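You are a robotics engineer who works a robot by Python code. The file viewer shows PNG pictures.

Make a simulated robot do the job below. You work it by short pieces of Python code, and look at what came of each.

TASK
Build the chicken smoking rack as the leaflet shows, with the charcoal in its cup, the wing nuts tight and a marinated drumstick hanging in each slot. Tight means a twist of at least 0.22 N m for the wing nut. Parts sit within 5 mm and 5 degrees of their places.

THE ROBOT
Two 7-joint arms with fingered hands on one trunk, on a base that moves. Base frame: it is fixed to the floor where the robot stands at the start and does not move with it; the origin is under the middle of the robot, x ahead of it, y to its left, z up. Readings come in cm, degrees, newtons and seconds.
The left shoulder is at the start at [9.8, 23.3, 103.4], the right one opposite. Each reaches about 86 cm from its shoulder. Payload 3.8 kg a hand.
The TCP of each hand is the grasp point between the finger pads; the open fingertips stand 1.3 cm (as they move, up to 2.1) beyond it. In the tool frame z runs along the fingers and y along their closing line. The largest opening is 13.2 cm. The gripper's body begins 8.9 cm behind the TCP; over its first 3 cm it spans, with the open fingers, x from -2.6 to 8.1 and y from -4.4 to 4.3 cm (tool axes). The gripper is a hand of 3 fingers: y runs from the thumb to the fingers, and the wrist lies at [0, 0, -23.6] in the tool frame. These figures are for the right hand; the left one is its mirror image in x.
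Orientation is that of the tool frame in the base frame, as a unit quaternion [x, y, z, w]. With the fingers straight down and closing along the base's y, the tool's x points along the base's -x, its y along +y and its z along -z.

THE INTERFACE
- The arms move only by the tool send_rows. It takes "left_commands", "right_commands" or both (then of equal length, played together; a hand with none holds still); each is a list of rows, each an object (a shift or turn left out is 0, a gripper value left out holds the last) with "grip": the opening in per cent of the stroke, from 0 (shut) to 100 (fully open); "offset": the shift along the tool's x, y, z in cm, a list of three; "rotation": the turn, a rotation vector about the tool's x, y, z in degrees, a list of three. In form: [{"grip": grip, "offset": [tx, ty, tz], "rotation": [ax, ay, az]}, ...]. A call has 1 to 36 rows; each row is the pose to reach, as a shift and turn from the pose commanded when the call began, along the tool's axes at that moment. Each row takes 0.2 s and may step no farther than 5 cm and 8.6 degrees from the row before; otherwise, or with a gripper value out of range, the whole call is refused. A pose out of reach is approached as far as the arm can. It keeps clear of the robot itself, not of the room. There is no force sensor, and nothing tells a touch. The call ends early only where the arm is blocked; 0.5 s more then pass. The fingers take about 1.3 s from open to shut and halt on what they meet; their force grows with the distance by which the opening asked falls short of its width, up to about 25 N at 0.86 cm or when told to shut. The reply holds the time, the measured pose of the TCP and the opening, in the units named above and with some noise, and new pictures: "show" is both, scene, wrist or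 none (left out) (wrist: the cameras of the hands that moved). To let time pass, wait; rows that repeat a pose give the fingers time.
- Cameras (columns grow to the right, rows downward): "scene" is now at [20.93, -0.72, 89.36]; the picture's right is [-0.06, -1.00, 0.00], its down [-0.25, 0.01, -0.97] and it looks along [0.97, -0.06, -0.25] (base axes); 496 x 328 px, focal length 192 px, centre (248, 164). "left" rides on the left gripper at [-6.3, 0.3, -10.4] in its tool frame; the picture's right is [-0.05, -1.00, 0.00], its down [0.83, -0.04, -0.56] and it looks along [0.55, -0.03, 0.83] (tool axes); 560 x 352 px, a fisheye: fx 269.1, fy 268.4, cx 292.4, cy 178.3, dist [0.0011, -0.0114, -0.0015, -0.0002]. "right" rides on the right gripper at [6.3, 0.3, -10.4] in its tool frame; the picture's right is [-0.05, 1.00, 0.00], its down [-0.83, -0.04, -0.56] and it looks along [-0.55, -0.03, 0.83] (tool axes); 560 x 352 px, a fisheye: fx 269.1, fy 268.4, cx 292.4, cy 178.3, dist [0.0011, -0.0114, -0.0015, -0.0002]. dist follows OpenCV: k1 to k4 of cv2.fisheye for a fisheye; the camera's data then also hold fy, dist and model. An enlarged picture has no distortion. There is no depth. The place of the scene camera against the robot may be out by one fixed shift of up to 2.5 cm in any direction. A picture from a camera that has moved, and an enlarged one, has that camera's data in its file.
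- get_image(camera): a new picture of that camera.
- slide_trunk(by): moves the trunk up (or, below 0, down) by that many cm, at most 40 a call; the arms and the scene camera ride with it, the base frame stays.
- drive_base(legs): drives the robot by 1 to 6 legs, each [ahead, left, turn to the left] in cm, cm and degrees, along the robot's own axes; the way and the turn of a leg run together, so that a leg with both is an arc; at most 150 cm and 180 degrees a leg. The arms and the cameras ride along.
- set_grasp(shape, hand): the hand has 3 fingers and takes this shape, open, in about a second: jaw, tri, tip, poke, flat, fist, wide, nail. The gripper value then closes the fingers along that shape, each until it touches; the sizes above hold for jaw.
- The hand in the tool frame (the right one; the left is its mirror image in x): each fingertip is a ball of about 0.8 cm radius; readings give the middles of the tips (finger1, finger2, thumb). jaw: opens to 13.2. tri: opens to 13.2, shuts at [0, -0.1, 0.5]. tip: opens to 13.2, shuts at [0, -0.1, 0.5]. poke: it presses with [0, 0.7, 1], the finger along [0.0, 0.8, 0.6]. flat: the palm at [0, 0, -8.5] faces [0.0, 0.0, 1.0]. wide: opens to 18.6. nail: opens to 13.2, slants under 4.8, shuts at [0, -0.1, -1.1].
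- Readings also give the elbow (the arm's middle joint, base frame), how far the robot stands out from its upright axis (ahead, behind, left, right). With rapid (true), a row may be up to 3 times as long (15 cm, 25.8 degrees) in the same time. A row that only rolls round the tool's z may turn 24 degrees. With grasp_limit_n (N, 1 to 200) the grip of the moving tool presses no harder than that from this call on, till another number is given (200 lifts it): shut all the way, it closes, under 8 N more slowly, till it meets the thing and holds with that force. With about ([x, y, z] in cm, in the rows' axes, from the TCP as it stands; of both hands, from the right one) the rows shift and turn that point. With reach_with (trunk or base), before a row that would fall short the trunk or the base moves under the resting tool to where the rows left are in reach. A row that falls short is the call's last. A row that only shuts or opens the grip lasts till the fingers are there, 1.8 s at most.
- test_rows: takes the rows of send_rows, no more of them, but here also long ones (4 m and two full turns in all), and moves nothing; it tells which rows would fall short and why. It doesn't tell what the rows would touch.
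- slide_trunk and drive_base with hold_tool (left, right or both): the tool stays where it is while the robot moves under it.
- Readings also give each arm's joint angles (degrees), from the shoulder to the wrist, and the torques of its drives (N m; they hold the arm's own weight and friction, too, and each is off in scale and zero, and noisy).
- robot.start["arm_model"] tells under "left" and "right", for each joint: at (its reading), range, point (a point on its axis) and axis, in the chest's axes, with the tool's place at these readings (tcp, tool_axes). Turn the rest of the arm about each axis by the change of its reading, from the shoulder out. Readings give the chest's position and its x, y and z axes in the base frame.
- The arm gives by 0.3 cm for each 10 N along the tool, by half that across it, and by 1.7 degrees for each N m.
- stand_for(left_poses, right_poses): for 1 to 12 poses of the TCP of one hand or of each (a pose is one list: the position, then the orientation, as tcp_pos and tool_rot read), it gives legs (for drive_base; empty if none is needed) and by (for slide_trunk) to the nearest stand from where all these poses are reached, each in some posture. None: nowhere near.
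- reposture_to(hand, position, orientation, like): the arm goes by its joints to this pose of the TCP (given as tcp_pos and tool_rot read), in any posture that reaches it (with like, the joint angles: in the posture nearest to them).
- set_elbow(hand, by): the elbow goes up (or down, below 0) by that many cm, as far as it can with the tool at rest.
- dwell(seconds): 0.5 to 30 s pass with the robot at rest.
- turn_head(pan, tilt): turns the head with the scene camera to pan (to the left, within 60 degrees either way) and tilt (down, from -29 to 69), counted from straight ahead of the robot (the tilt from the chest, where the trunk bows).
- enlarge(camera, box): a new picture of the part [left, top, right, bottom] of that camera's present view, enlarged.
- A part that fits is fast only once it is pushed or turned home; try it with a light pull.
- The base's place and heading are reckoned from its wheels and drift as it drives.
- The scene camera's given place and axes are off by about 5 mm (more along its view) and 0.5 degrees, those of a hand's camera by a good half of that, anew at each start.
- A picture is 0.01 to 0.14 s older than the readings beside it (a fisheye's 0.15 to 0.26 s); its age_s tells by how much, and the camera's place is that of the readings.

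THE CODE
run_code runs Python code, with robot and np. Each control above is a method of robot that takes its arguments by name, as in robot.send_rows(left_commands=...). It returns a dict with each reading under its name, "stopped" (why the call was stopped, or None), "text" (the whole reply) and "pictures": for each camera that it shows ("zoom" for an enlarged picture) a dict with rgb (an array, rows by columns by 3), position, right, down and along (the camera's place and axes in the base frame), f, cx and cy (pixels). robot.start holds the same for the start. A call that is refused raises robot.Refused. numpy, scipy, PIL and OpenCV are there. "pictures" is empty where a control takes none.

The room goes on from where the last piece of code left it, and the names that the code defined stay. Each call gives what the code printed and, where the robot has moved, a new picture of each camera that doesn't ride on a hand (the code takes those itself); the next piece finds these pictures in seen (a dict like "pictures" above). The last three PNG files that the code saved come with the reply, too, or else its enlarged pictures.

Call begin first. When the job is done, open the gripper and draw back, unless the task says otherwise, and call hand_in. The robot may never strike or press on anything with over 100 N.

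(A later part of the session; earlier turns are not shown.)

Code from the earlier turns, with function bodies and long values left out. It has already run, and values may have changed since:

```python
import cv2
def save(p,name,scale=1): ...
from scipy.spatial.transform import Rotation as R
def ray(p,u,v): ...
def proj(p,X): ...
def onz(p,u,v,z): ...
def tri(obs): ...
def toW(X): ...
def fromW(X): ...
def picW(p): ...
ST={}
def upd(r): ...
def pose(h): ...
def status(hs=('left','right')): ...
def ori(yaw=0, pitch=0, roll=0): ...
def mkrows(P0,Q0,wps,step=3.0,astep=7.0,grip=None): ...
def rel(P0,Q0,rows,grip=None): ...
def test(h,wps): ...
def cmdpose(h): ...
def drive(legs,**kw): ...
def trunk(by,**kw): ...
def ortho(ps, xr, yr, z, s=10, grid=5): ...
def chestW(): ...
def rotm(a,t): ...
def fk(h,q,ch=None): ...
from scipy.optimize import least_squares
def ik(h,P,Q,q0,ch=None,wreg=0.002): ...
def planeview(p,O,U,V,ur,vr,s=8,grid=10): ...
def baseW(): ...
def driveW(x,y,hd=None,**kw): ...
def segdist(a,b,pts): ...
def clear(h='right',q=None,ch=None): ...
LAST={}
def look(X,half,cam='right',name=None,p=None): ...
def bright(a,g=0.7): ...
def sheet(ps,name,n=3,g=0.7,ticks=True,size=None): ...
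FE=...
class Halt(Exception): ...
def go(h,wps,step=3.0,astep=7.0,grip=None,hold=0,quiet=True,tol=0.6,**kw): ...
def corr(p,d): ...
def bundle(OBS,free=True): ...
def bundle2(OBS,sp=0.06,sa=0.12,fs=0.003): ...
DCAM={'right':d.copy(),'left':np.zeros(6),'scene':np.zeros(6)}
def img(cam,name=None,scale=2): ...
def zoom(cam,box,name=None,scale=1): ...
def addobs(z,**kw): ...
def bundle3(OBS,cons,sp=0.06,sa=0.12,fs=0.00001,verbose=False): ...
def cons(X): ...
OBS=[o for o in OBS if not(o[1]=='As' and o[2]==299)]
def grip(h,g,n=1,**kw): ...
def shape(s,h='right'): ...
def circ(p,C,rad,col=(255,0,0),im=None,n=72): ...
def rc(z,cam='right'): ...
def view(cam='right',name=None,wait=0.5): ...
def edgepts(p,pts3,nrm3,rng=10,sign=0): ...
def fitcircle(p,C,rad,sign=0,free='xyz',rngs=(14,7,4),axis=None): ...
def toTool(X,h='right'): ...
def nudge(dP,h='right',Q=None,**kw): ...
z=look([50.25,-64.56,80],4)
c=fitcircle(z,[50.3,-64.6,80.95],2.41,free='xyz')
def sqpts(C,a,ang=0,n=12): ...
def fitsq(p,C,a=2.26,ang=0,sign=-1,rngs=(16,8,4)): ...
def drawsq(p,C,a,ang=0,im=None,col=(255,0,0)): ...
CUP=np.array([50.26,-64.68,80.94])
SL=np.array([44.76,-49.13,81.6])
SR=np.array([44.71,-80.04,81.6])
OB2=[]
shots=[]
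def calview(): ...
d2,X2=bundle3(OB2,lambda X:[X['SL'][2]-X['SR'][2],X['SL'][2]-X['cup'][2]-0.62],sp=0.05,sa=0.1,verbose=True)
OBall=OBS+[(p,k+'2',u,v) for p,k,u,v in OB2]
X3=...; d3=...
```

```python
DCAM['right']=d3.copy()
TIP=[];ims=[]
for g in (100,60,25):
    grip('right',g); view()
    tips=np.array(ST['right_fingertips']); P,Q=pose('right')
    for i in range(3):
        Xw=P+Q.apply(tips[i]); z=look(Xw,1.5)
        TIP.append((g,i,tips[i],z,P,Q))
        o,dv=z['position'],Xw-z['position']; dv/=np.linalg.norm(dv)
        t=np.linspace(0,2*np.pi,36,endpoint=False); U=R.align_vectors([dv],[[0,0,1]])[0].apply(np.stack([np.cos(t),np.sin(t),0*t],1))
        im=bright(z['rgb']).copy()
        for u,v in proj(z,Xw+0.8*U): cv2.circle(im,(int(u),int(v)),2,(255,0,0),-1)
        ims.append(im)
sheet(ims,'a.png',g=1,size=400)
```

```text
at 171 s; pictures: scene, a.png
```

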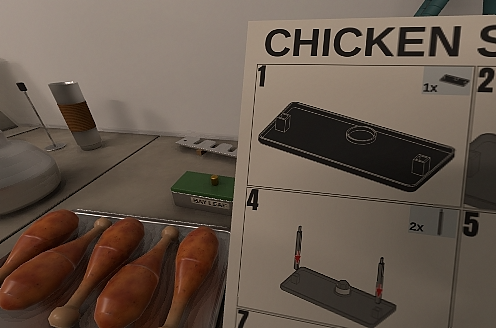

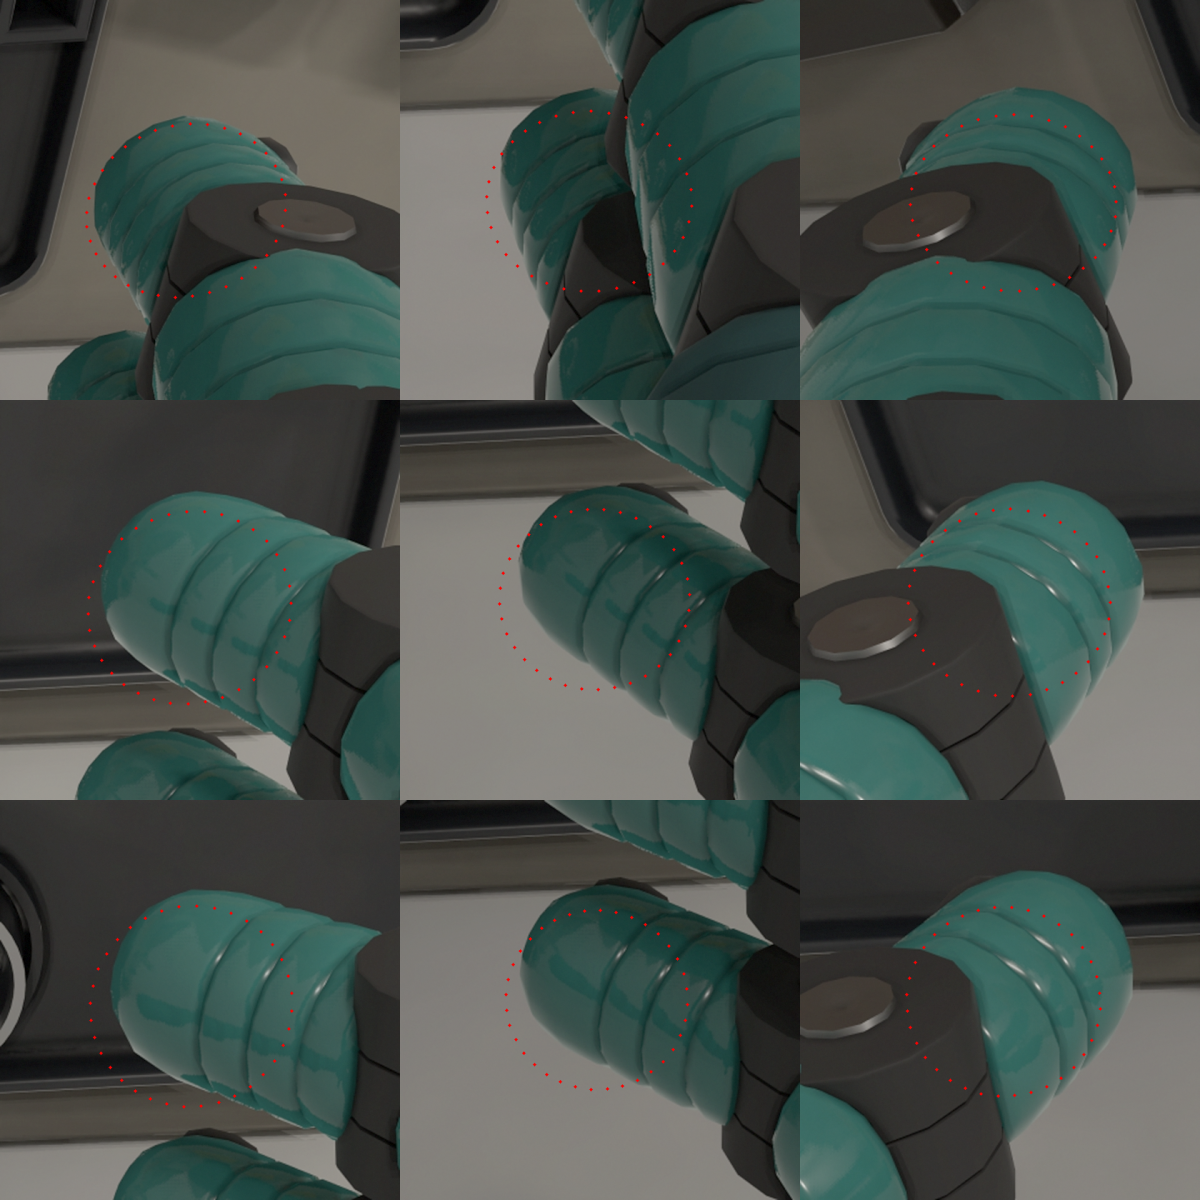

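```python
TO=np.array([0.15,0.15,0.1])
def chestAt(x,y,hd):
    b,h0=baseW(); C,A=chestW(); Rz=R.from_euler('z',hd-h0,degrees=True).as_matrix()
    return Rz@(C-np.r_[b,0])+np.array([x,y,0]),Rz@A
def plan(wps,q=None,ch=None,h='right',show=True):
    q=np.array(ST[h+'_joint angles'] if q is None else q,float); ch=ch or chestW()
    P0,M0,_,_=fk(h,q,ch); Q0=R.from_matrix(M0)
    for P,Q in wps:
        cm=np.full(4,99.); emax=0; ymin=0
        for Pi,Qi in mkrows(P0,Q0,[(P,Q)],5,15):
            q,e=ik(h,Pi,Qi,q,ch); cm=np.minimum(cm,clear(h,q,ch)); emax=max(emax,e)
        pts=fk(h,q,ch)[2]
        if show: print(np.round(P,1),'q',np.round(q),'err',round(emax,2),'clr',cm.round(1),'elbow',pts[3].round(1),'wrist',pts[5].round(1))
        P0,Q0=np.asarray(P,float),Q
    return q
W=[([30,-75,112],ori(0,0)),([22,-92,112],ori(-30,0)),([25.5,-103,105],ori(-90,0)),([25.5,-103,81],ori(-90,0)),([25.5,-103,105],ori(-90,0)),([13,-104,95],ori(-90,0)),([13,-104,80],ori(-90,0))]
plan(W); print()
plan(W,ch=chestAt(-20,-55,20),q=ik('right',[30,-70,112],ori(0,0),np.array(ST['right_joint angles']),chestAt(-20,-55,20))[0])
```

```text
[ 30 -75 112] q [ 100.  134.  -78.  115.  112. -101.  -46.] err 0.0 clr [14.  19.1 11.3 14.4] elbow [  7.2 -93.1 128.8] wrist [ 30.  -75.  135.6]
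[ 22 -92 112] q [ 103.  146.  -84.   98.  105. -114.  -46.] err 5.58 clr [16.5 20.8  9.3 13.9] elbow [  1.  -95.  126.7] wrist [ 29.  -91.  136.6]
[  25.5 -103.   105. ] q [ 29. 146. -98.  87. 163. -59. -40.] err 5.46 clr [16.4 23.8 17.1 18.9] elbow [  5.6 -84.9 141.6] wrist [  25.5 -103.   128.6]
[  25.5 -103.    81. ] q [  66.  120. -142.   84.  163.  -31.  -42.] err 0.0 clr [14.5 17.6 23.2 19. ] elbow [ 12.9 -90.6 128.7] wrist [  25.5 -103.   104.6]
[  25.5 -103.   105. ] q [ 29. 146. -98.  87. 163. -59. -40.] err 0.04 clr [15.9 19.6 23.2 19. ] elbow [  5.6 -84.9 141.6] wrist [  25.5 -103.   128.6]
[  13 -104   95] q [  39.  146. -122.  103.  163.  -38.  -53.] err 1.2 clr [16.3 23.9 22.5 17.7] elbow [  3.  -87.5 140.1] wrist [  14.1 -104.3  118. ]
[  13 -104   80] q [  60.  130. -146.  102.  163.  -18.  -51.] err 1.88 clr [16.2 18.4 20.6 16.9] elbow [  7.7 -91.7 132. ] wrist [  14.  -102.4  104.8]

[ 30 -75 112] q [109.  93. -83. 106. 112. -97. -33.] err 0.0 clr [19.8 24.1 11.3 14.7] elbow [ 11.7 -98.2 131.1] wrist [ 30.  -75.  135.6]
[ 22 -92 112] q [ 108.  123.  -83.  115.  111. -102.  -24.] err 0.0 clr [20.7 24.7  9.  13.9] elbow [  -3.1 -106.6  128.5] wrist [ 22.  -92.  135.6]
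[  25.5 -103.   105. ] q [ 99. 125. -94.  99. 106. -89.  13.] err 0.0 clr [22.2 28.2 14.9 16.2] elbow [  -4.2 -106.8  128.5] wrist [  25.5 -103.   128.6]
[  25.5 -103.    81. ] q [  81.  107. -121.   96.  109.  -42.   12.] err 0.0 clr [20.6 22.3 23.2 19. ] elbow [   4.9 -104.6  126.2] wrist [  25.5 -103.   104.6]
[  25.5 -103.   105. ] q [ 96. 125. -92.  99. 107. -88.  13.] err 0.0 clr [21.4 23.  23.2 19. ] elbow [  -4.2 -106.7  128.9] wrist [  25.5 -103.   128.6]
[  13 -104   95] q [  91.  145. -108.  122.   99.  -70.   11.] err 0.0 clr [22.1 24.7 22.  17.2] elbow [ -15.1 -106.6  128.5] wrist [  13.  -104.   118.6]
[  13 -104   80] q [  91.  125. -139.  114.   89.  -37.   20.] err 0.0 clr [22.1 22.2 22.2 17.4] elbow [  -4.9 -107.3  127.3] wrist [  13.  -104.   103.6]
at 171 s; pictures: none, as the robot has not moved
```

```python
ch=chestAt(-18,-46,25)
q0=ik('right',[32,-66,112],ori(0,0),np.array(ST['right_joint angles']),ch)[0]
plan(W+[([13,-104,110],ori(-90,0)),([29,-92,110],ori(-30,0)),([29,-92,98],ori(-30,0)),([44.6,-80,103],ori(0,0)),([44.6,-49,103],ori(0,0)),([44.6,-49,97],ori(0,0)),([50.2,-64.6,95],ori(0,0)),([50.2,-64.6,82],ori(0,0))],q=q0,ch=ch)
```

```text
[ 30 -75 112] q [ 106.  115.  -81.  112.  112. -100.  -44.] err 0.0 clr [16.8 21.7 11.3 14.7] elbow [  7.8 -94.  129.5] wrist [ 30.  -75.  135.6]
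[ 22 -92 112] q [ 103.  141.  -83.  109.  108. -105.  -43.] err 0.0 clr [18.5 22.8  9.  13.9] elbow [ -6.2 -97.5 127.3] wrist [ 22.  -92.  135.6]
[  25.5 -103.   105. ] q [ 98. 136. -99.  88. 105. -90.  -6.] err 0.0 clr [18.9 26.4 14.9 16.2] elbow [ -3.8 -97.3 127.9] wrist [  25.5 -103.   128.6]
[  25.5 -103.    81. ] q [  93.  115. -146.   84.  129.  -39.  -16.] err 0.0 clr [16.8 19.1 23.2 19. ] elbow [  6.8 -95.3 126.7] wrist [  25.5 -103.   104.6]
[  25.5 -103.   105. ] q [ 88. 136. -95.  88. 110. -86.  -7.] err 0.0 clr [18.3 20.6 23.2 19. ] elbow [ -3.7 -96.7 129.9] wrist [  25.5 -103.   128.6]
[  13 -104   95] q [  55.  146. -106.  107.  130.  -47.  -24.] err 0.0 clr [18.5 24.7 22.  17.2] elbow [ -7.2 -92.6 137.5] wrist [  13.  -104.   118.6]
[  13 -104   80] q [  62.  124. -131.  100.  137.  -23.  -29.] err 0.0 clr [18.5 20.8 22.2 17.4] elbow [  2.1 -95.8 130.2] wrist [  13.  -104.   103.6]
[  13 -104  110] q [ 108.  146.  -90.   89.   98. -114.  -10.] err 4.61 clr [18.5 21.7 22.2 17.4] elbow [ -8.6 -97.8 124.9] wrist [  18.5 -105.6  134.7]
[ 29 -92 110] q [ 114.  130.  -96.   98.  102. -103.  -44.] err 2.1 clr [19.  24.3 16.  16.7] elbow [  0.4 -97.2 126.4] wrist [ 29.  -92.  133.6]
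[ 29 -92  98] q [ 110.  131. -114.  103.   99.  -81.  -44.] err 0.0 clr [18.9 18.9 15.7 11.4] elbow [ -0.1 -97.4 125.8] wrist [ 29.  -92.  121.6]
[ 44.6 -80.  103. ] q [ 111.   97. -112.   77.  112.  -82.  -69.] err 0.0 clr [15.4 19.1 16.5 12.1] elbow [ 16.  -88.3 129.8] wrist [ 44.6 -80.  126.6]
[ 44.6 -49.  103. ] q [ 113.   62. -107.   74.  117.  -78.  -37.] err 0.0 clr [14.5 20.4 25.  21.1] elbow [ 24.7 -70.8 131.2] wrist [ 44.6 -49.  126.6]
[ 44.6 -49.   97. ] q [ 108.   60. -109.   75.  115.  -72.  -36.] err 0.0 clr [13.1 19.7 25.  20.2] elbow [ 25.5 -70.6 128.8] wrist [ 44.6 -49.  120.6]
[ 50.2 -64.6  95. ] q [ 101.   72. -109.   65.  116.  -72.  -58.] err 0.0 clr [12.  17.2 26.4 21.6] elbow [ 24.3 -77.4 126.5] wrist [ 50.2 -64.6 118.6]
[ 50.2 -64.6  82. ] q [  87.   64. -109.   58.  117.  -59.  -61.] err 0.0 clr [ 7.5 12.2 30.6 26.4] elbow [ 25.9 -75.1 119.6] wrist [ 50.2 -64.6 105.6]
at 171 s; pictures: none, as the robot has not moved
```

```python
r=go('right',[([36,-56,112],ori(14,0))],grip=50,quiet=False)
r=driveW(-18,-46,25); status()
r=go('right',[([28,-78,112],ori(-20,0)),([22,-90,110],ori(-45,0))],quiet=False); status(['right']); print(clear())
view('right','a.png')
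```

```text
right at [ 35.9  -55.76 111.97] err [-0.1   0.24 -0.03] ang [-0.04 -0.11 -0.01] w 6.5
t 174.5 base [-18.05 -45.89] 25.2 chest [-19.46 -46.58 118.3 ] trunk [-48.0, 0.1]
left [-20.8    6.51 110.06] x [ 0.37 -0.78  0.5 ] y [-0.91 -0.42 -0.  ] z [ 0.21 -0.45 -0.87] w 13.19 jaw
   q [84.3, 136.2, -84.2, 106.4, -39.4, 92.7, -12.0] elbow [-47.71  -2.84 131.31] tq [-0.45, 2.07, 5.82, -2.83, 0.19, 0.08, 0.18]
right [ 34.19 -67.66 112.2 ] x [-1. -0. -0.] y [-0.  1.  0.] z [ 0.  0. -1.] w 6.5 jaw
   q [103.3, 99.8, -80.0, 104.2, 110.6, -97.9, -37.4] elbow [ 14.2  -89.31 130.65] tq [9.15, 1.26, 5.34, -1.99, -0.03, 0.05, -0.06]
right at [ 22.09 -90.02 109.83] err [ 0.09 -0.02 -0.17] ang [ 0.08 -0.09  0.09] w 6.5
t 177.0 base [-18.04 -45.88] 25.2 chest [-19.48 -46.55 118.38] trunk [-48.0, 0.1]
right [ 22.09 -90.02 109.83] x [-0.71  0.71 -0.  ] y [0.71 0.71 0.  ] z [ 0.  0. -1.] w 6.5 jaw
   q [99.0, 140.2, -85.2, 113.6, 108.7, -98.3, -25.2] elbow [ -6.66 -97.47 128.32] tq [-0.15, -0.39, 5.48, -1.48, -0.12, -0.02, -0.01]
[19.57 24.75 10.27 12.99]
at 177 s; pictures: scene, a.png
```

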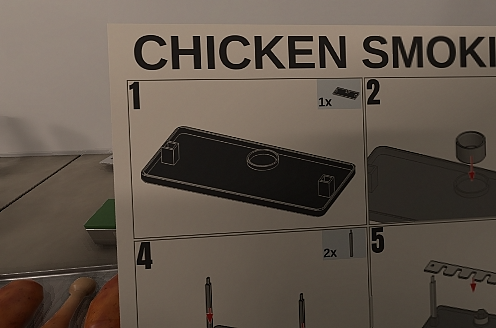

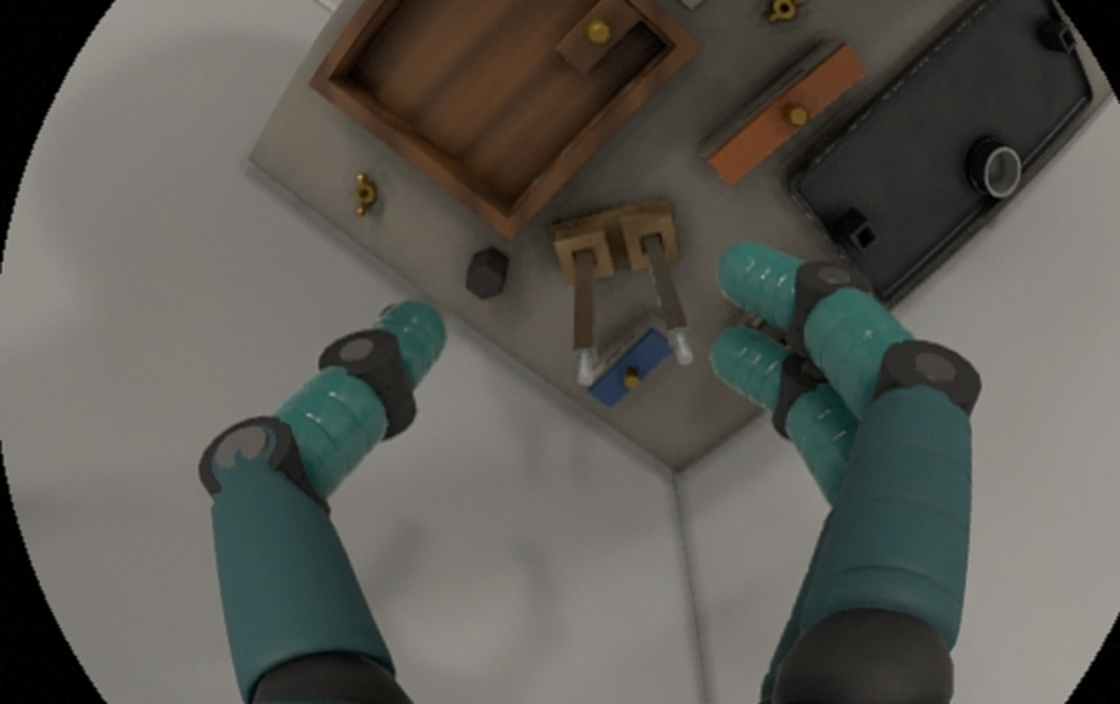

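```python
pa=LAST['right']
FE.update(coal=onz(pa,487/2,276/2,80.5),P1=onz(pa,683/2,352/2,96.5),P2=onz(pa,586/2,370/2,96.5),N2=onz(pa,366/2,194/2,79),H=onz(pa,615/2,245/2,81),N1=onz(pa,783/2,12/2,79))
print({k:FE[k] for k in('coal','P1','P2','N2','H','N1')})
KS=[('coal',3.5),('P1',2),('P2',2),('H',6),('N2',2.5)]
Va=[look(FE[k],h) for k,h in KS]
r=go('right',[([28,-95,106],ori(-75,0))],quiet=False); status(['right'])
pb=view('right','a.png')
Vb=[look(FE[k],h) for k,h in KS]
sheet(Va[:3]+Vb[:3],'b.png'); sheet(Va[3:]+Vb[3:],'c.png',n=2)
```

```text
{'coal': array([  24.59, -104.56,   80.5 ]), 'P1': array([ 32.45, -93.4 ,  96.5 ]), 'P2': array([ 29.37, -97.77,  96.5 ]), 'N2': array([  12.24, -105.94,   79.  ]), 'H': array([ 30.41, -95.44,  81.  ]), 'N1': array([ 26.75, -72.79,  79.  ])}
right at [ 28.27 -95.17 105.91] err [ 0.27 -0.17 -0.09] ang [0.2  0.36 0.25] w 6.5
t 178.9 base [-18.04 -45.88] 25.2 chest [-19.24 -46.52 118.15] trunk [-48.0, 0.1]
right [ 28.27 -95.17 105.91] x [-0.26  0.96  0.01] y [ 0.96  0.26 -0.01] z [-0.01  0.   -1.  ] w 6.5 jaw
   q [95.3, 131.9, -93.6, 97.1, 106.7, -89.5, -6.4] elbow [ -1.66 -96.64 129.01] tq [2.17, 1.21, 5.86, -1.18, -0.07, -0.02, -0.06]
at 179 s; pictures: scene, a.png, b.png, c.png
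```

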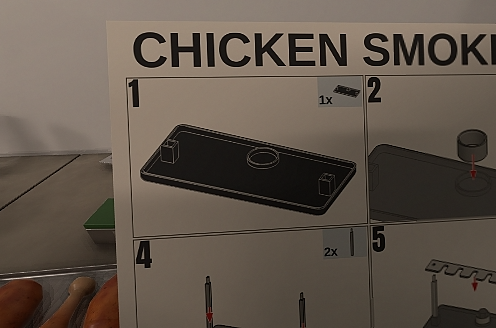

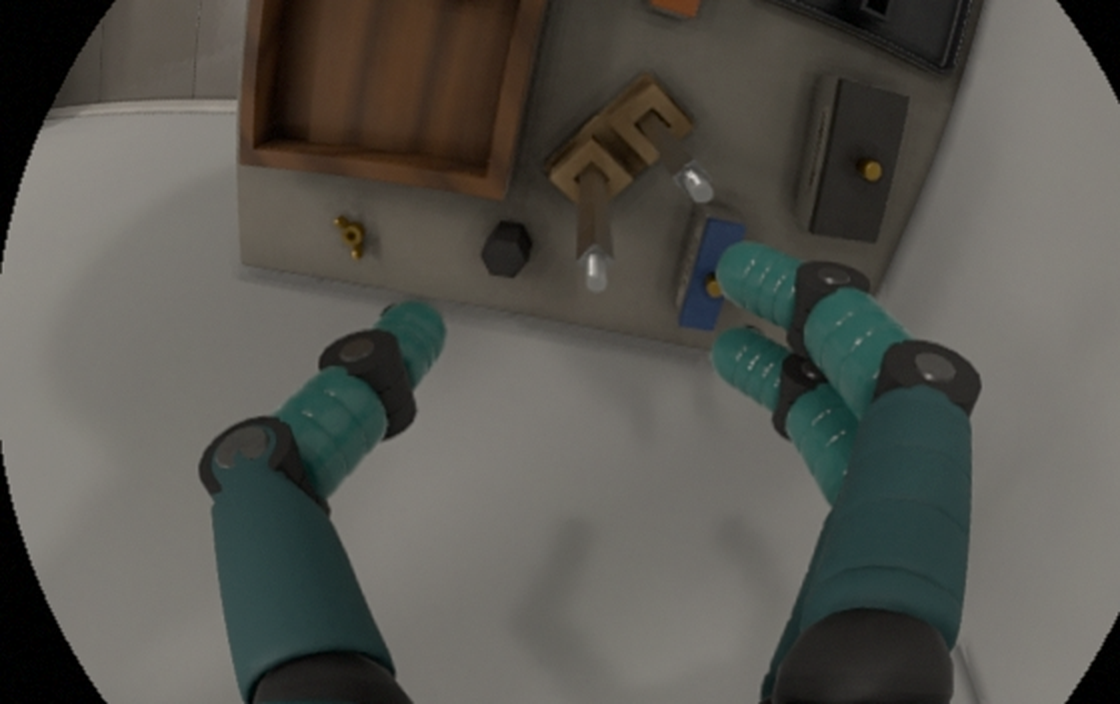

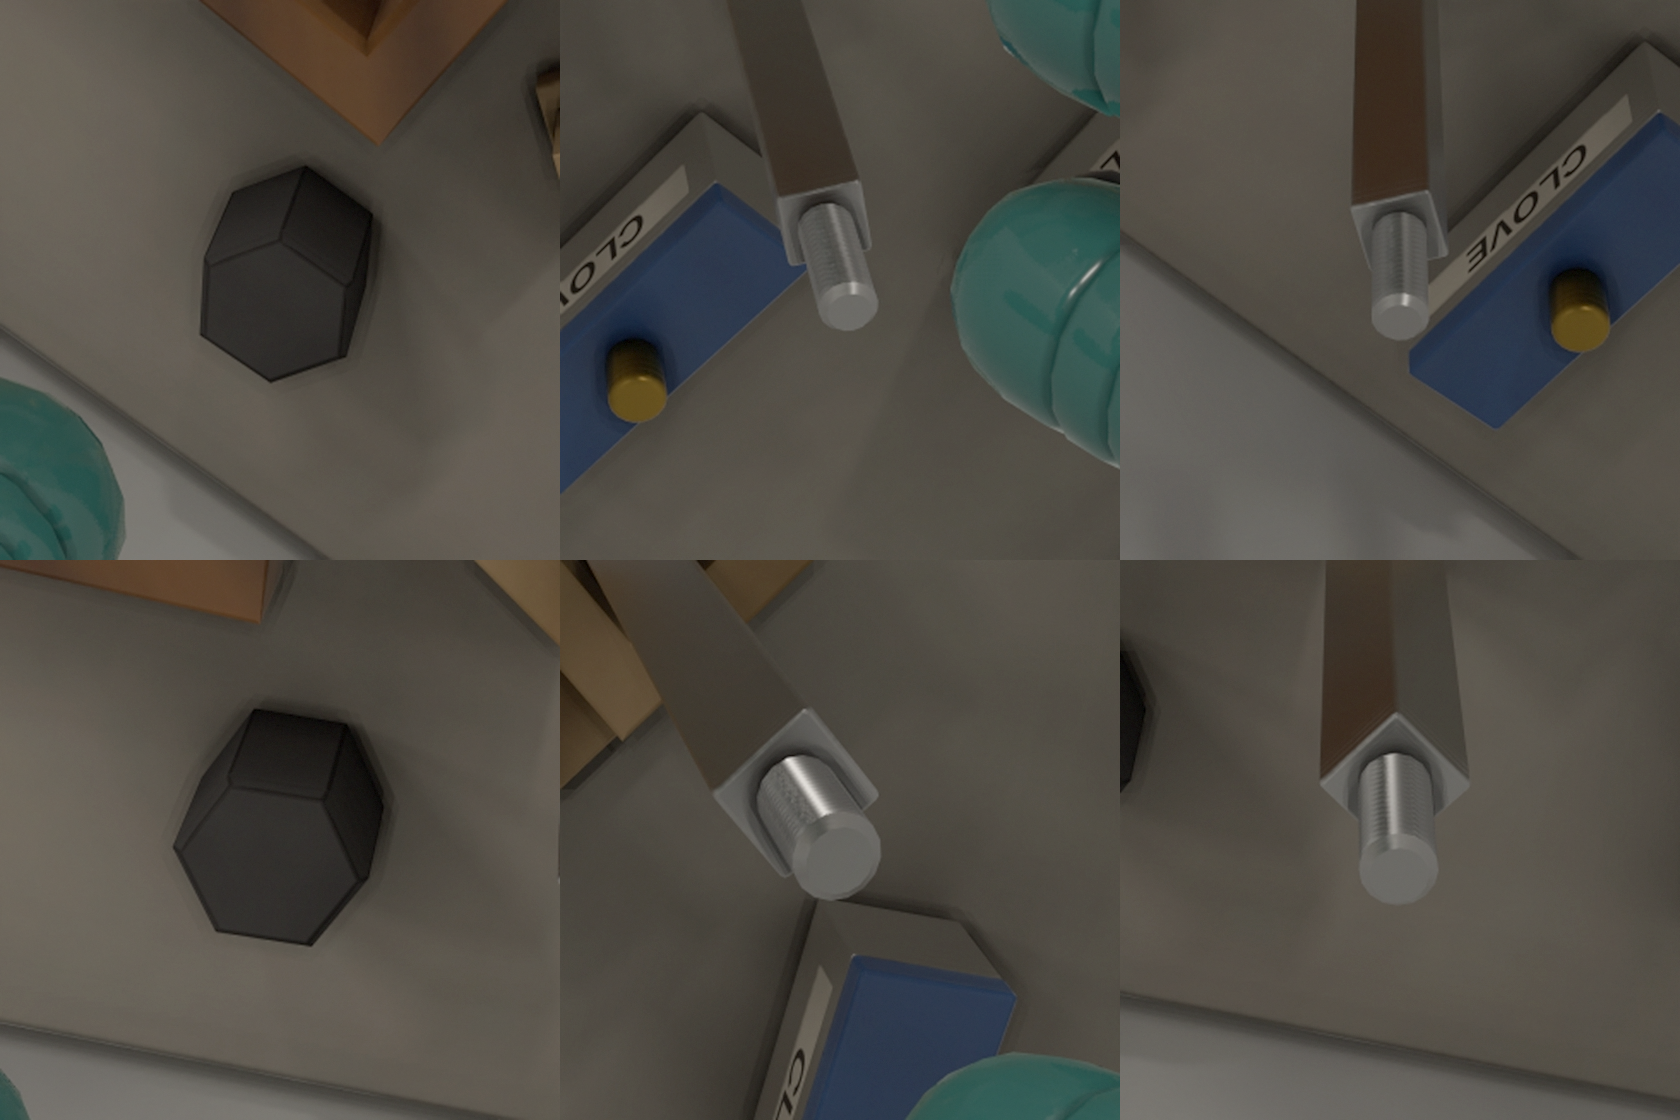

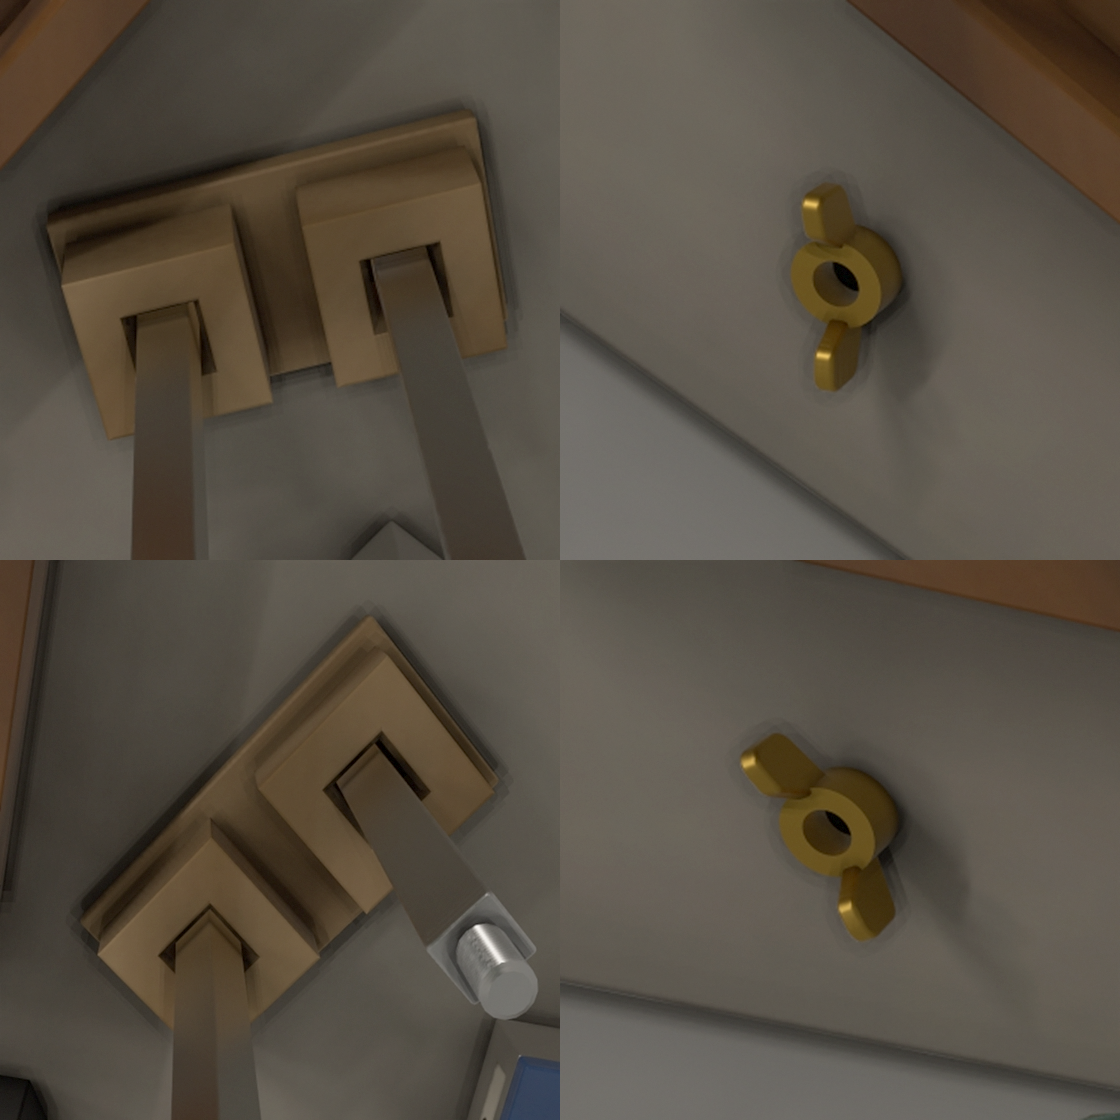

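```python
def T2(za,a,zb,b,name=''):
    X,e=tri([(za,a[0]%560,a[1]%560),(zb,b[0]%560,b[1]%560)]); print(name,X,e); return X
# charcoal top corners
ca=[(204,263),(281,239),(349,286),(347,356),(272,381),(200,335)]
cb=[(229,782),(324,797),(368,878),(311,946),(216,931),(174,848)]
for sh in (-1,0,1):
    print(sh,np.mean([tri([(Va[0],*ca[i]),(Vb[0],cb[(i+sh)%6][0],cb[(i+sh)%6][1]-560)])[1][0] for i in range(6)]))
cc=np.array([T2(Va[0],ca[i],Vb[0],cb[(i-1)%6],'coal') for i in range(6)]); print(cc.mean(0))
T2(Va[0],(306,166),Vb[0],(255,709),'coal bottom')
T2(Va[0],(379,145),Vb[0],(261,623),'wood tray corner')
s1=T2(Va[1],(849,311),Vb[1],(837,858),'stud1'); s2=T2(Va[2],(1399,320),Vb[2],(1398,875),'stud2')
for a,b in [((776,197),(713,794)),((860,180),(808,709)),((872,246),(879,795)),((790,266),(784,877))]: T2(Va[1],a,Vb[1],b,'p1 shoulder')
for a,b in [((1351,207),(1320,783)),((1429,190),(1396,713)),((1447,255),(1470,779))]: T2(Va[2],a,Vb[2],b,'p2 shoulder')
for a,b in [((360,261),(324,791)),((440,242),(381,731)),((454,316),(431,792))]: T2(Va[3],a,Vb[3],b,'h1')
for a,b in [((120,319),(158,956)),((199,299),(210,902)),((216,372),(259,958))]: T2(Va[3],a,Vb[3],b,'h2')
T2(Va[4],(836,284),Vb[4],(827,832),'nut hole'); T2(Va[4],(811,198),Vb[4],(747,762),'wing a');T2(Va[4],(822,383),Vb[4],(852,922),'wing b')
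print('wall',[onz(Vb[0],u,v-560,78.1) for u,v in[(0,1026),(500,1108)]],[onz(Vb[4],u-560,v-560,78.1) for u,v in[(560,986),(1120,1087)]],onz(Vb[2],0,997-560,78.1))
save(ortho([pb]+[v for v in Vb if v],(0,58),(-115,-75),81.3,s=18,grid=2),'a.png')
```

```text
-1 0.05833333333333334
0 0.48666666666666664
1 0.8366666666666666
coal [  22.83 -104.23   82.43] [0.09, 0.09]
coal [  23.64 -102.79   82.5 ] [0.07, 0.07]
coal [  25.25 -102.75   82.42] [0.06, 0.06]
coal [  26.2  -104.13   82.22] [0.04, 0.04]
coal [  25.4  -105.61   82.25] [0.03, 0.03]
coal [  23.7  -105.69   82.26] [0.06, 0.06]
[  24.5  -104.2    82.35]
coal bottom [  23.6  -102.78   78.87] [0.06, 0.06]
wood tray corner [ 23.86 -99.94  82.61] [0.05, 0.05]
stud1 [ 32.25 -93.21  97.64] [0.04, 0.04]
stud2 [ 29.29 -97.68  97.58] [0.03, 0.03]
p1 shoulder [ 31.51 -93.42  95.3 ] [0.04, 0.04]
p1 shoulder [ 32.17 -92.45  95.31] [0.02, 0.02]
p1 shoulder [ 33.11 -93.07  95.31] [0.02, 0.02]
p1 shoulder [ 32.41 -94.01  95.47] [0.04, 0.04]
p2 shoulder [ 28.5  -97.81  95.45] [0.04, 0.04]
p2 shoulder [ 29.13 -96.85  95.46] [0.03, 0.03]
p2 shoulder [ 30.05 -97.43  95.53] [0.07, 0.07]
h1 [ 31.09 -93.48  81.62] [0.04, 0.04]
h1 [ 32.01 -92.    81.79] [0.04, 0.04]
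h1 [ 33.51 -92.98  81.68] [0.03, 0.03]
h2 [ 28.05 -97.86  81.9 ] [0.05, 0.05]
h2 [ 29.02 -96.37  81.88] [0.05, 0.05]
h2 [ 30.48 -97.4   81.84] [0.04, 0.04]
nut hole [  12.24 -105.44   79.98] [0.1, 0.1]
wing a [  11.23 -104.07   80.63] [0.04, 0.04]
wing b [  13.16 -106.46   81.46] [0.17, 0.17]
wall [array([  19.21, -110.71,   78.1 ]), array([  29.6 , -110.52,   78.1 ])] [array([   6.18, -110.52,   78.1 ]), array([  17.07, -110.52,   78.1 ])] [  26.63 -110.81   78.1 ]
at 179 s; pictures: a.png
```

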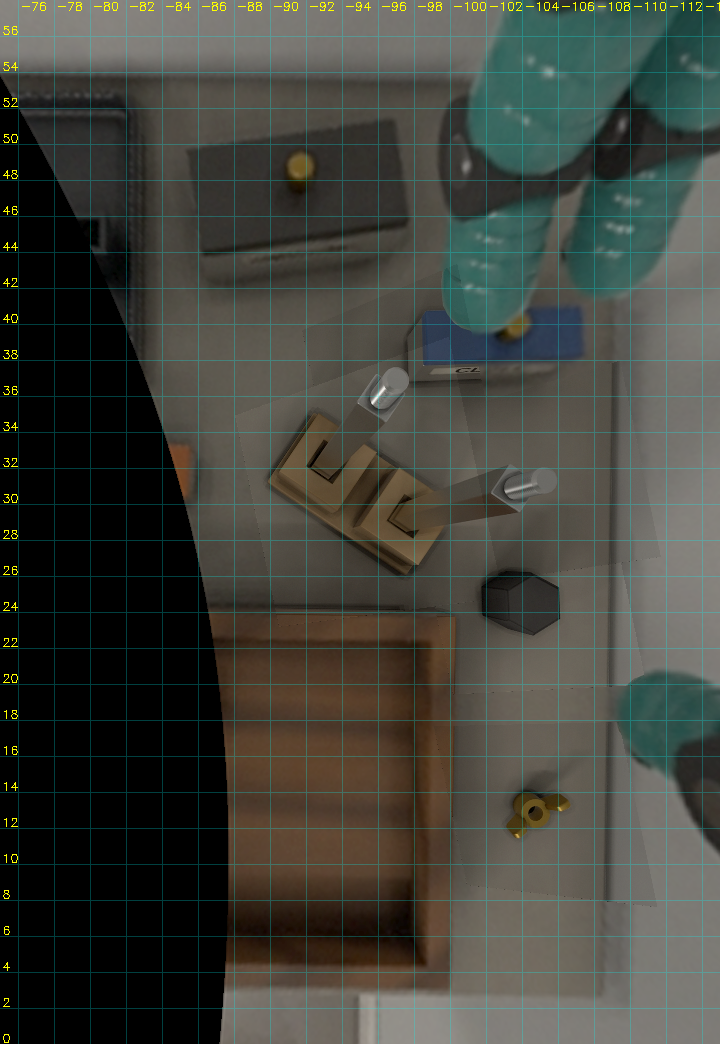

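```python
print(grip('right',38),ST['right_fingertips'])
Qk=ori(-72,5); coal=np.array([24.55,-104.5,81.65])
def tcp_for(X,Q,local=(0,0,0)):
    return np.asarray(X,float)-Q.apply(TO+np.asarray(local,float))
Pk=tcp_for(coal+[0,0,-0.4],Qk,(0,0,0.42))
r=go('right',[(Pk+[-1,1.0,22],Qk)],quiet=False); status(['right'])
r=go('right',[(Pk+[-0.8,0.5,14],Qk)],step=2,quiet=False); status(['right'])
pc=view('right','a.png'); zk1=look(coal,3)
sheet([zk1],'b.png',n=1,g=0.5)
```

```text
4.73 [[1.21, 3.14, 0.57], [-1.17, 3.14, 0.64], [-0.1, -3.16, 0.41]]
right at [  23.46 -103.63  103.49] err [ 0.02  0.02 -0.29] ang [0.29 0.17 0.03] w 4.94
t 181.8 base [-18.04 -45.88] 25.2 chest [-19.6  -46.61 118.38] trunk [-48.0, 0.1]
right [  23.46 -103.63  103.49] x [-0.31  0.95 -0.08] y [ 0.95  0.31 -0.  ] z [ 0.02 -0.08 -1.  ] w 4.94 jaw
   q [94.0, 140.4, -99.9, 95.3, 101.3, -83.9, -20.8] elbow [ -6.64 -97.49 128.78] tq [-1.07, 0.42, 6.0, -1.44, -0.14, 0.01, 0.02]
right at [  23.7  -104.2    95.58] err [ 0.06 -0.05 -0.2 ] ang [-0.01  0.01  0.03] w 4.94
t 183.2 base [-18.04 -45.88] 25.2 chest [-19.38 -46.63 118.2 ] trunk [-48.0, 0.1]
right [  23.7  -104.2    95.58] x [-0.31  0.95 -0.09] y [ 0.95  0.31 -0.  ] z [ 0.03 -0.08 -1.  ] w 4.94 jaw
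   q [95.4, 137.8, -114.3, 95.5, 100.0, -70.0, -20.3] elbow [ -5.31 -97.5  127.78] tq [-0.26, -0.19, 5.56, -1.63, -0.21, 0.0, 0.05]
at 184 s; pictures: scene, a.png, b.png
```

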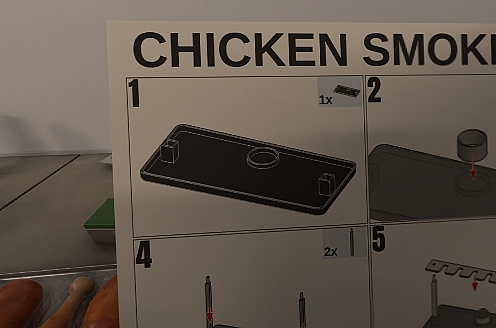

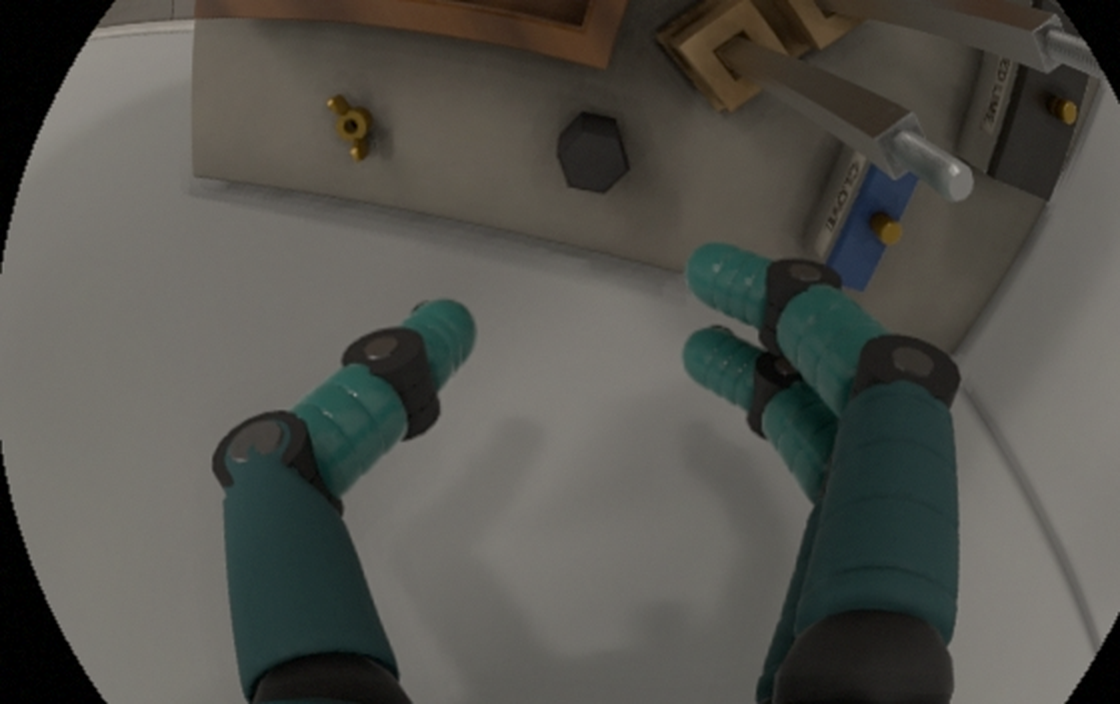

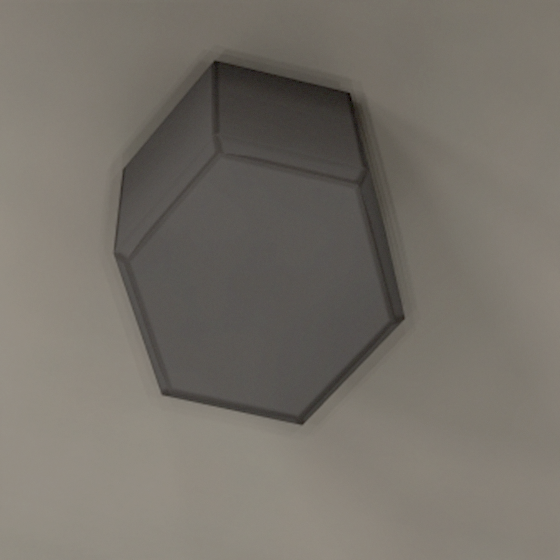

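```python
s2,e=tri([(Va[2],1399%560,320),(Vb[2],1398%560,875%560),(pc,960/2,183/2)]); print(s2,e,toTool(s2))
for zz in (82,86,90,94,97.5): print(zz,Qk.inv().apply(np.array([s2[0],s2[1],zz])-Pk))
ck=[(116,258),(219,147),(363,177),(404,320),(301,424),(163,395)]
cb2=[cb[(i-1)%6] for i in range(6)]
cc=np.array([tri([(Va[0],*ca[i]),(Vb[0],cb2[i][0],cb2[i][1]-560),(zk1,*ck[i])])[0] for i in range(6)]); print(cc,cc.mean(0))
print(tri([(Va[0],306,166),(Vb[0],255,709-560),(zk1,216,61)]))
r=go('right',[(Pk+[-0.5,0.0,9],Qk),(Pk+[-0.3,0.0,5],Qk)],step=1.5,quiet=False); status(['right'])
pd=view('right','a.png'); zk2=look(coal,3)
sheet([zk2],'b.png',n=1,g=0.5)
```

```text
[ 29.31 -97.75  97.38] [0.09, 0.0, 0.09] [ 4.2   7.35 -2.15]
82 [ 5.02  6.77 -0.66]
86 [ 4.67  6.77 -4.64]
90 [ 4.32  6.77 -8.63]
94 [  3.97   6.77 -12.61]
97.5 [  3.67   6.77 -16.1 ]
[[  22.77 -104.37   82.16]
 [  23.59 -102.93   82.19]
 [  25.21 -102.87   82.12]
 [  26.18 -104.33   81.79]
 [  25.36 -105.8    81.88]
 [  23.65 -105.82   82.03]] [  24.46 -104.36   82.03]
(array([  23.54, -102.88,   78.62]), [0.1, 0.09, 0.12])
right at [  24.09 -104.79   86.66] err [-0.05 -0.15 -0.12] ang [-0.06 -0.15  0.04] w 4.94
t 185.6 base [-18.04 -45.88] 25.2 chest [-19.53 -46.64 118.35] trunk [-48.0, 0.1]
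right [  24.09 -104.79   86.66] x [-0.31  0.95 -0.09] y [0.95 0.31 0.  ] z [ 0.03 -0.08 -1.  ] w 4.94 jaw
   q [92.6, 127.5, -131.6, 91.0, 106.0, -49.8, -21.5] elbow [  0.08 -96.94 127.54] tq [1.01, 1.3, 3.64, -2.26, -0.06, 0.02, -0.04]
at 186 s; pictures: scene, a.png, b.png
```

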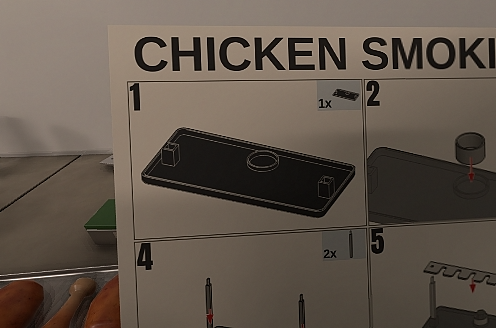

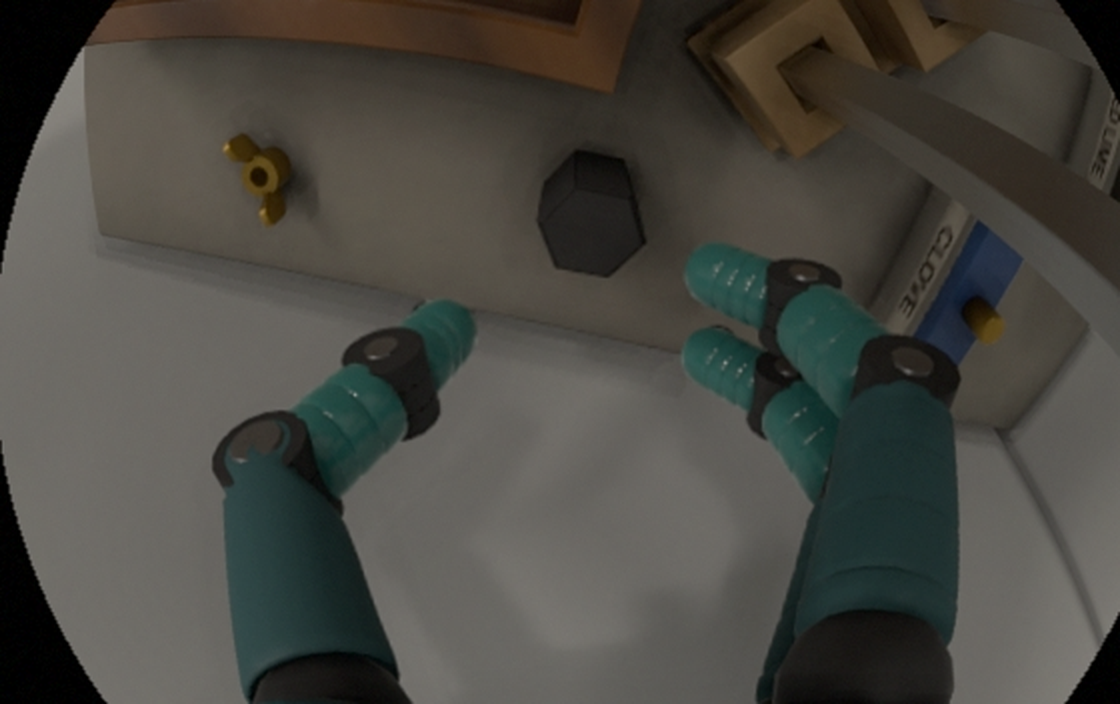

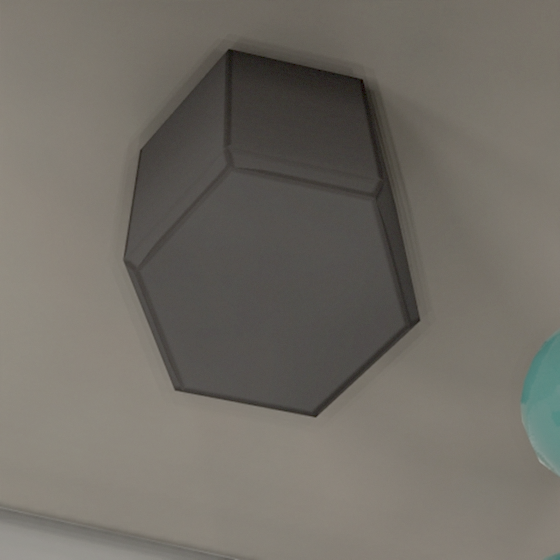

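```python
ck2=[(124,261),(228,150),(383,180),(420,321),(316,417),(175,390)]
ck[1]=(217,137); ck[2]=(364,171); ck[0]=(115,253)
for zz in (81.0,81.3,81.6,81.9,82.2):
    out=[]
    for z,c in ((zk1,ck),(zk2,ck2),(Vb[0],[(u,v-560) for u,v in cb2])):
        A=np.array([onz(z,u,v,zz) for u,v in c]); out.append((A.mean(0)[:2].round(2),np.linalg.norm(A-A.mean(0),axis=1).mean().round(3)))
    print(zz,out)
for zz in (77.9,78.2,78.5):
    print(zz,[ (onz(z,*a,zz).round(2),np.linalg.norm(onz(z,*a,zz)-onz(z,*b,zz)).round(3)) for z,a,b in((zk1,(216,61),(350,93)),(zk2,(229,49),(363,79)))])
print(onz(zk2,228,150,81.6))
```

```text
81.0 [(array([  24.43, -104.65]), np.float64(1.766)), (array([  24.6 , -104.78]), np.float64(1.795)), (array([  24.42, -104.74]), np.float64(1.715))]
81.3 [(array([  24.39, -104.55]), np.float64(1.744)), (array([  24.55, -104.64]), np.float64(1.76)), (array([  24.44, -104.61]), np.float64(1.7))]
81.6 [(array([  24.36, -104.46]), np.float64(1.722)), (array([  24.51, -104.51]), np.float64(1.725)), (array([  24.46, -104.47]), np.float64(1.686))]
81.9 [(array([  24.33, -104.37]), np.float64(1.701)), (array([  24.47, -104.37]), np.float64(1.69)), (array([  24.48, -104.34]), np.float64(1.671))]
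82.2 [(array([  24.3 , -104.28]), np.float64(1.679)), (array([  24.42, -104.23]), np.float64(1.656)), (array([  24.5, -104.2]), np.float64(1.657))]
77.9 [(array([  23.46, -103.05,   77.9 ]), np.float64(1.742)), (array([  23.6 , -103.13,   77.9 ]), np.float64(1.765))]
78.2 [(array([  23.44, -102.98,   78.2 ]), np.float64(1.723)), (array([  23.58, -103.05,   78.2 ]), np.float64(1.737))]
78.5 [(array([  23.43, -102.92,   78.5 ]), np.float64(1.704)), (array([  23.56, -102.96,   78.5 ]), np.float64(1.708))]
[  23.6  -103.07   81.6 ]
at 186 s; pictures: none, as the robot has not moved
```

```python
coal=np.array([24.5,-104.5,81.7])
Pk=tcp_for(coal+[0,0,-0.45],Qk,(0,0.05,0.48))
r=go('right',[(Pk+[0,0,1.5],Qk)],step=1.2,quiet=False)
P,Q=pose('right'); err=P-cmdpose('right')[0]
r=go('right',[(Pk-err,Qk)],step=0.6,quiet=False); print(Pk,clear(),toW(ST['right_elbow']))
view('right','a.png')
print(grip('right',0,grasp_limit_n=8),ST['right_fingertips'])
view('right'); z0=look(coal,3.5)
nudge([0,0,3],step=0.8,quiet=False); print(ST['right_fingertips'])
view('right','b.png'); z1=look(coal+[0,0,3],3.5)
sheet([z0,z1],'c.png',n=2,g=0.5)
```

```text
right at [  24.21 -104.68   83.25] err [-0.13 -0.02 -0.09] ang [-0.01  0.01  0.03] w 4.94
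right at [  24.52 -104.65   81.75] err [ 0.06 -0.01 -0.18] ang [0.03 0.16 0.03] w 4.94
[  24.34 -104.66   81.84] [17.71 19.27 22.39 21.19] [  5.57 -95.57 127.73]
2.66 [[1.19, 2.17, 0.49], [-1.14, 1.89, 0.64], [-0.06, -2.37, 0.38]]
right at [  24.46 -104.8    84.82] err [-0.01 -0.17 -0.11] ang [-0.01  0.01  0.03] w 2.67
[[1.19, 2.17, 0.49], [-1.17, 1.92, 0.53], [-0.06, -2.37, 0.38]]
at 192 s; pictures: scene, a.png, b.png, c.png
```

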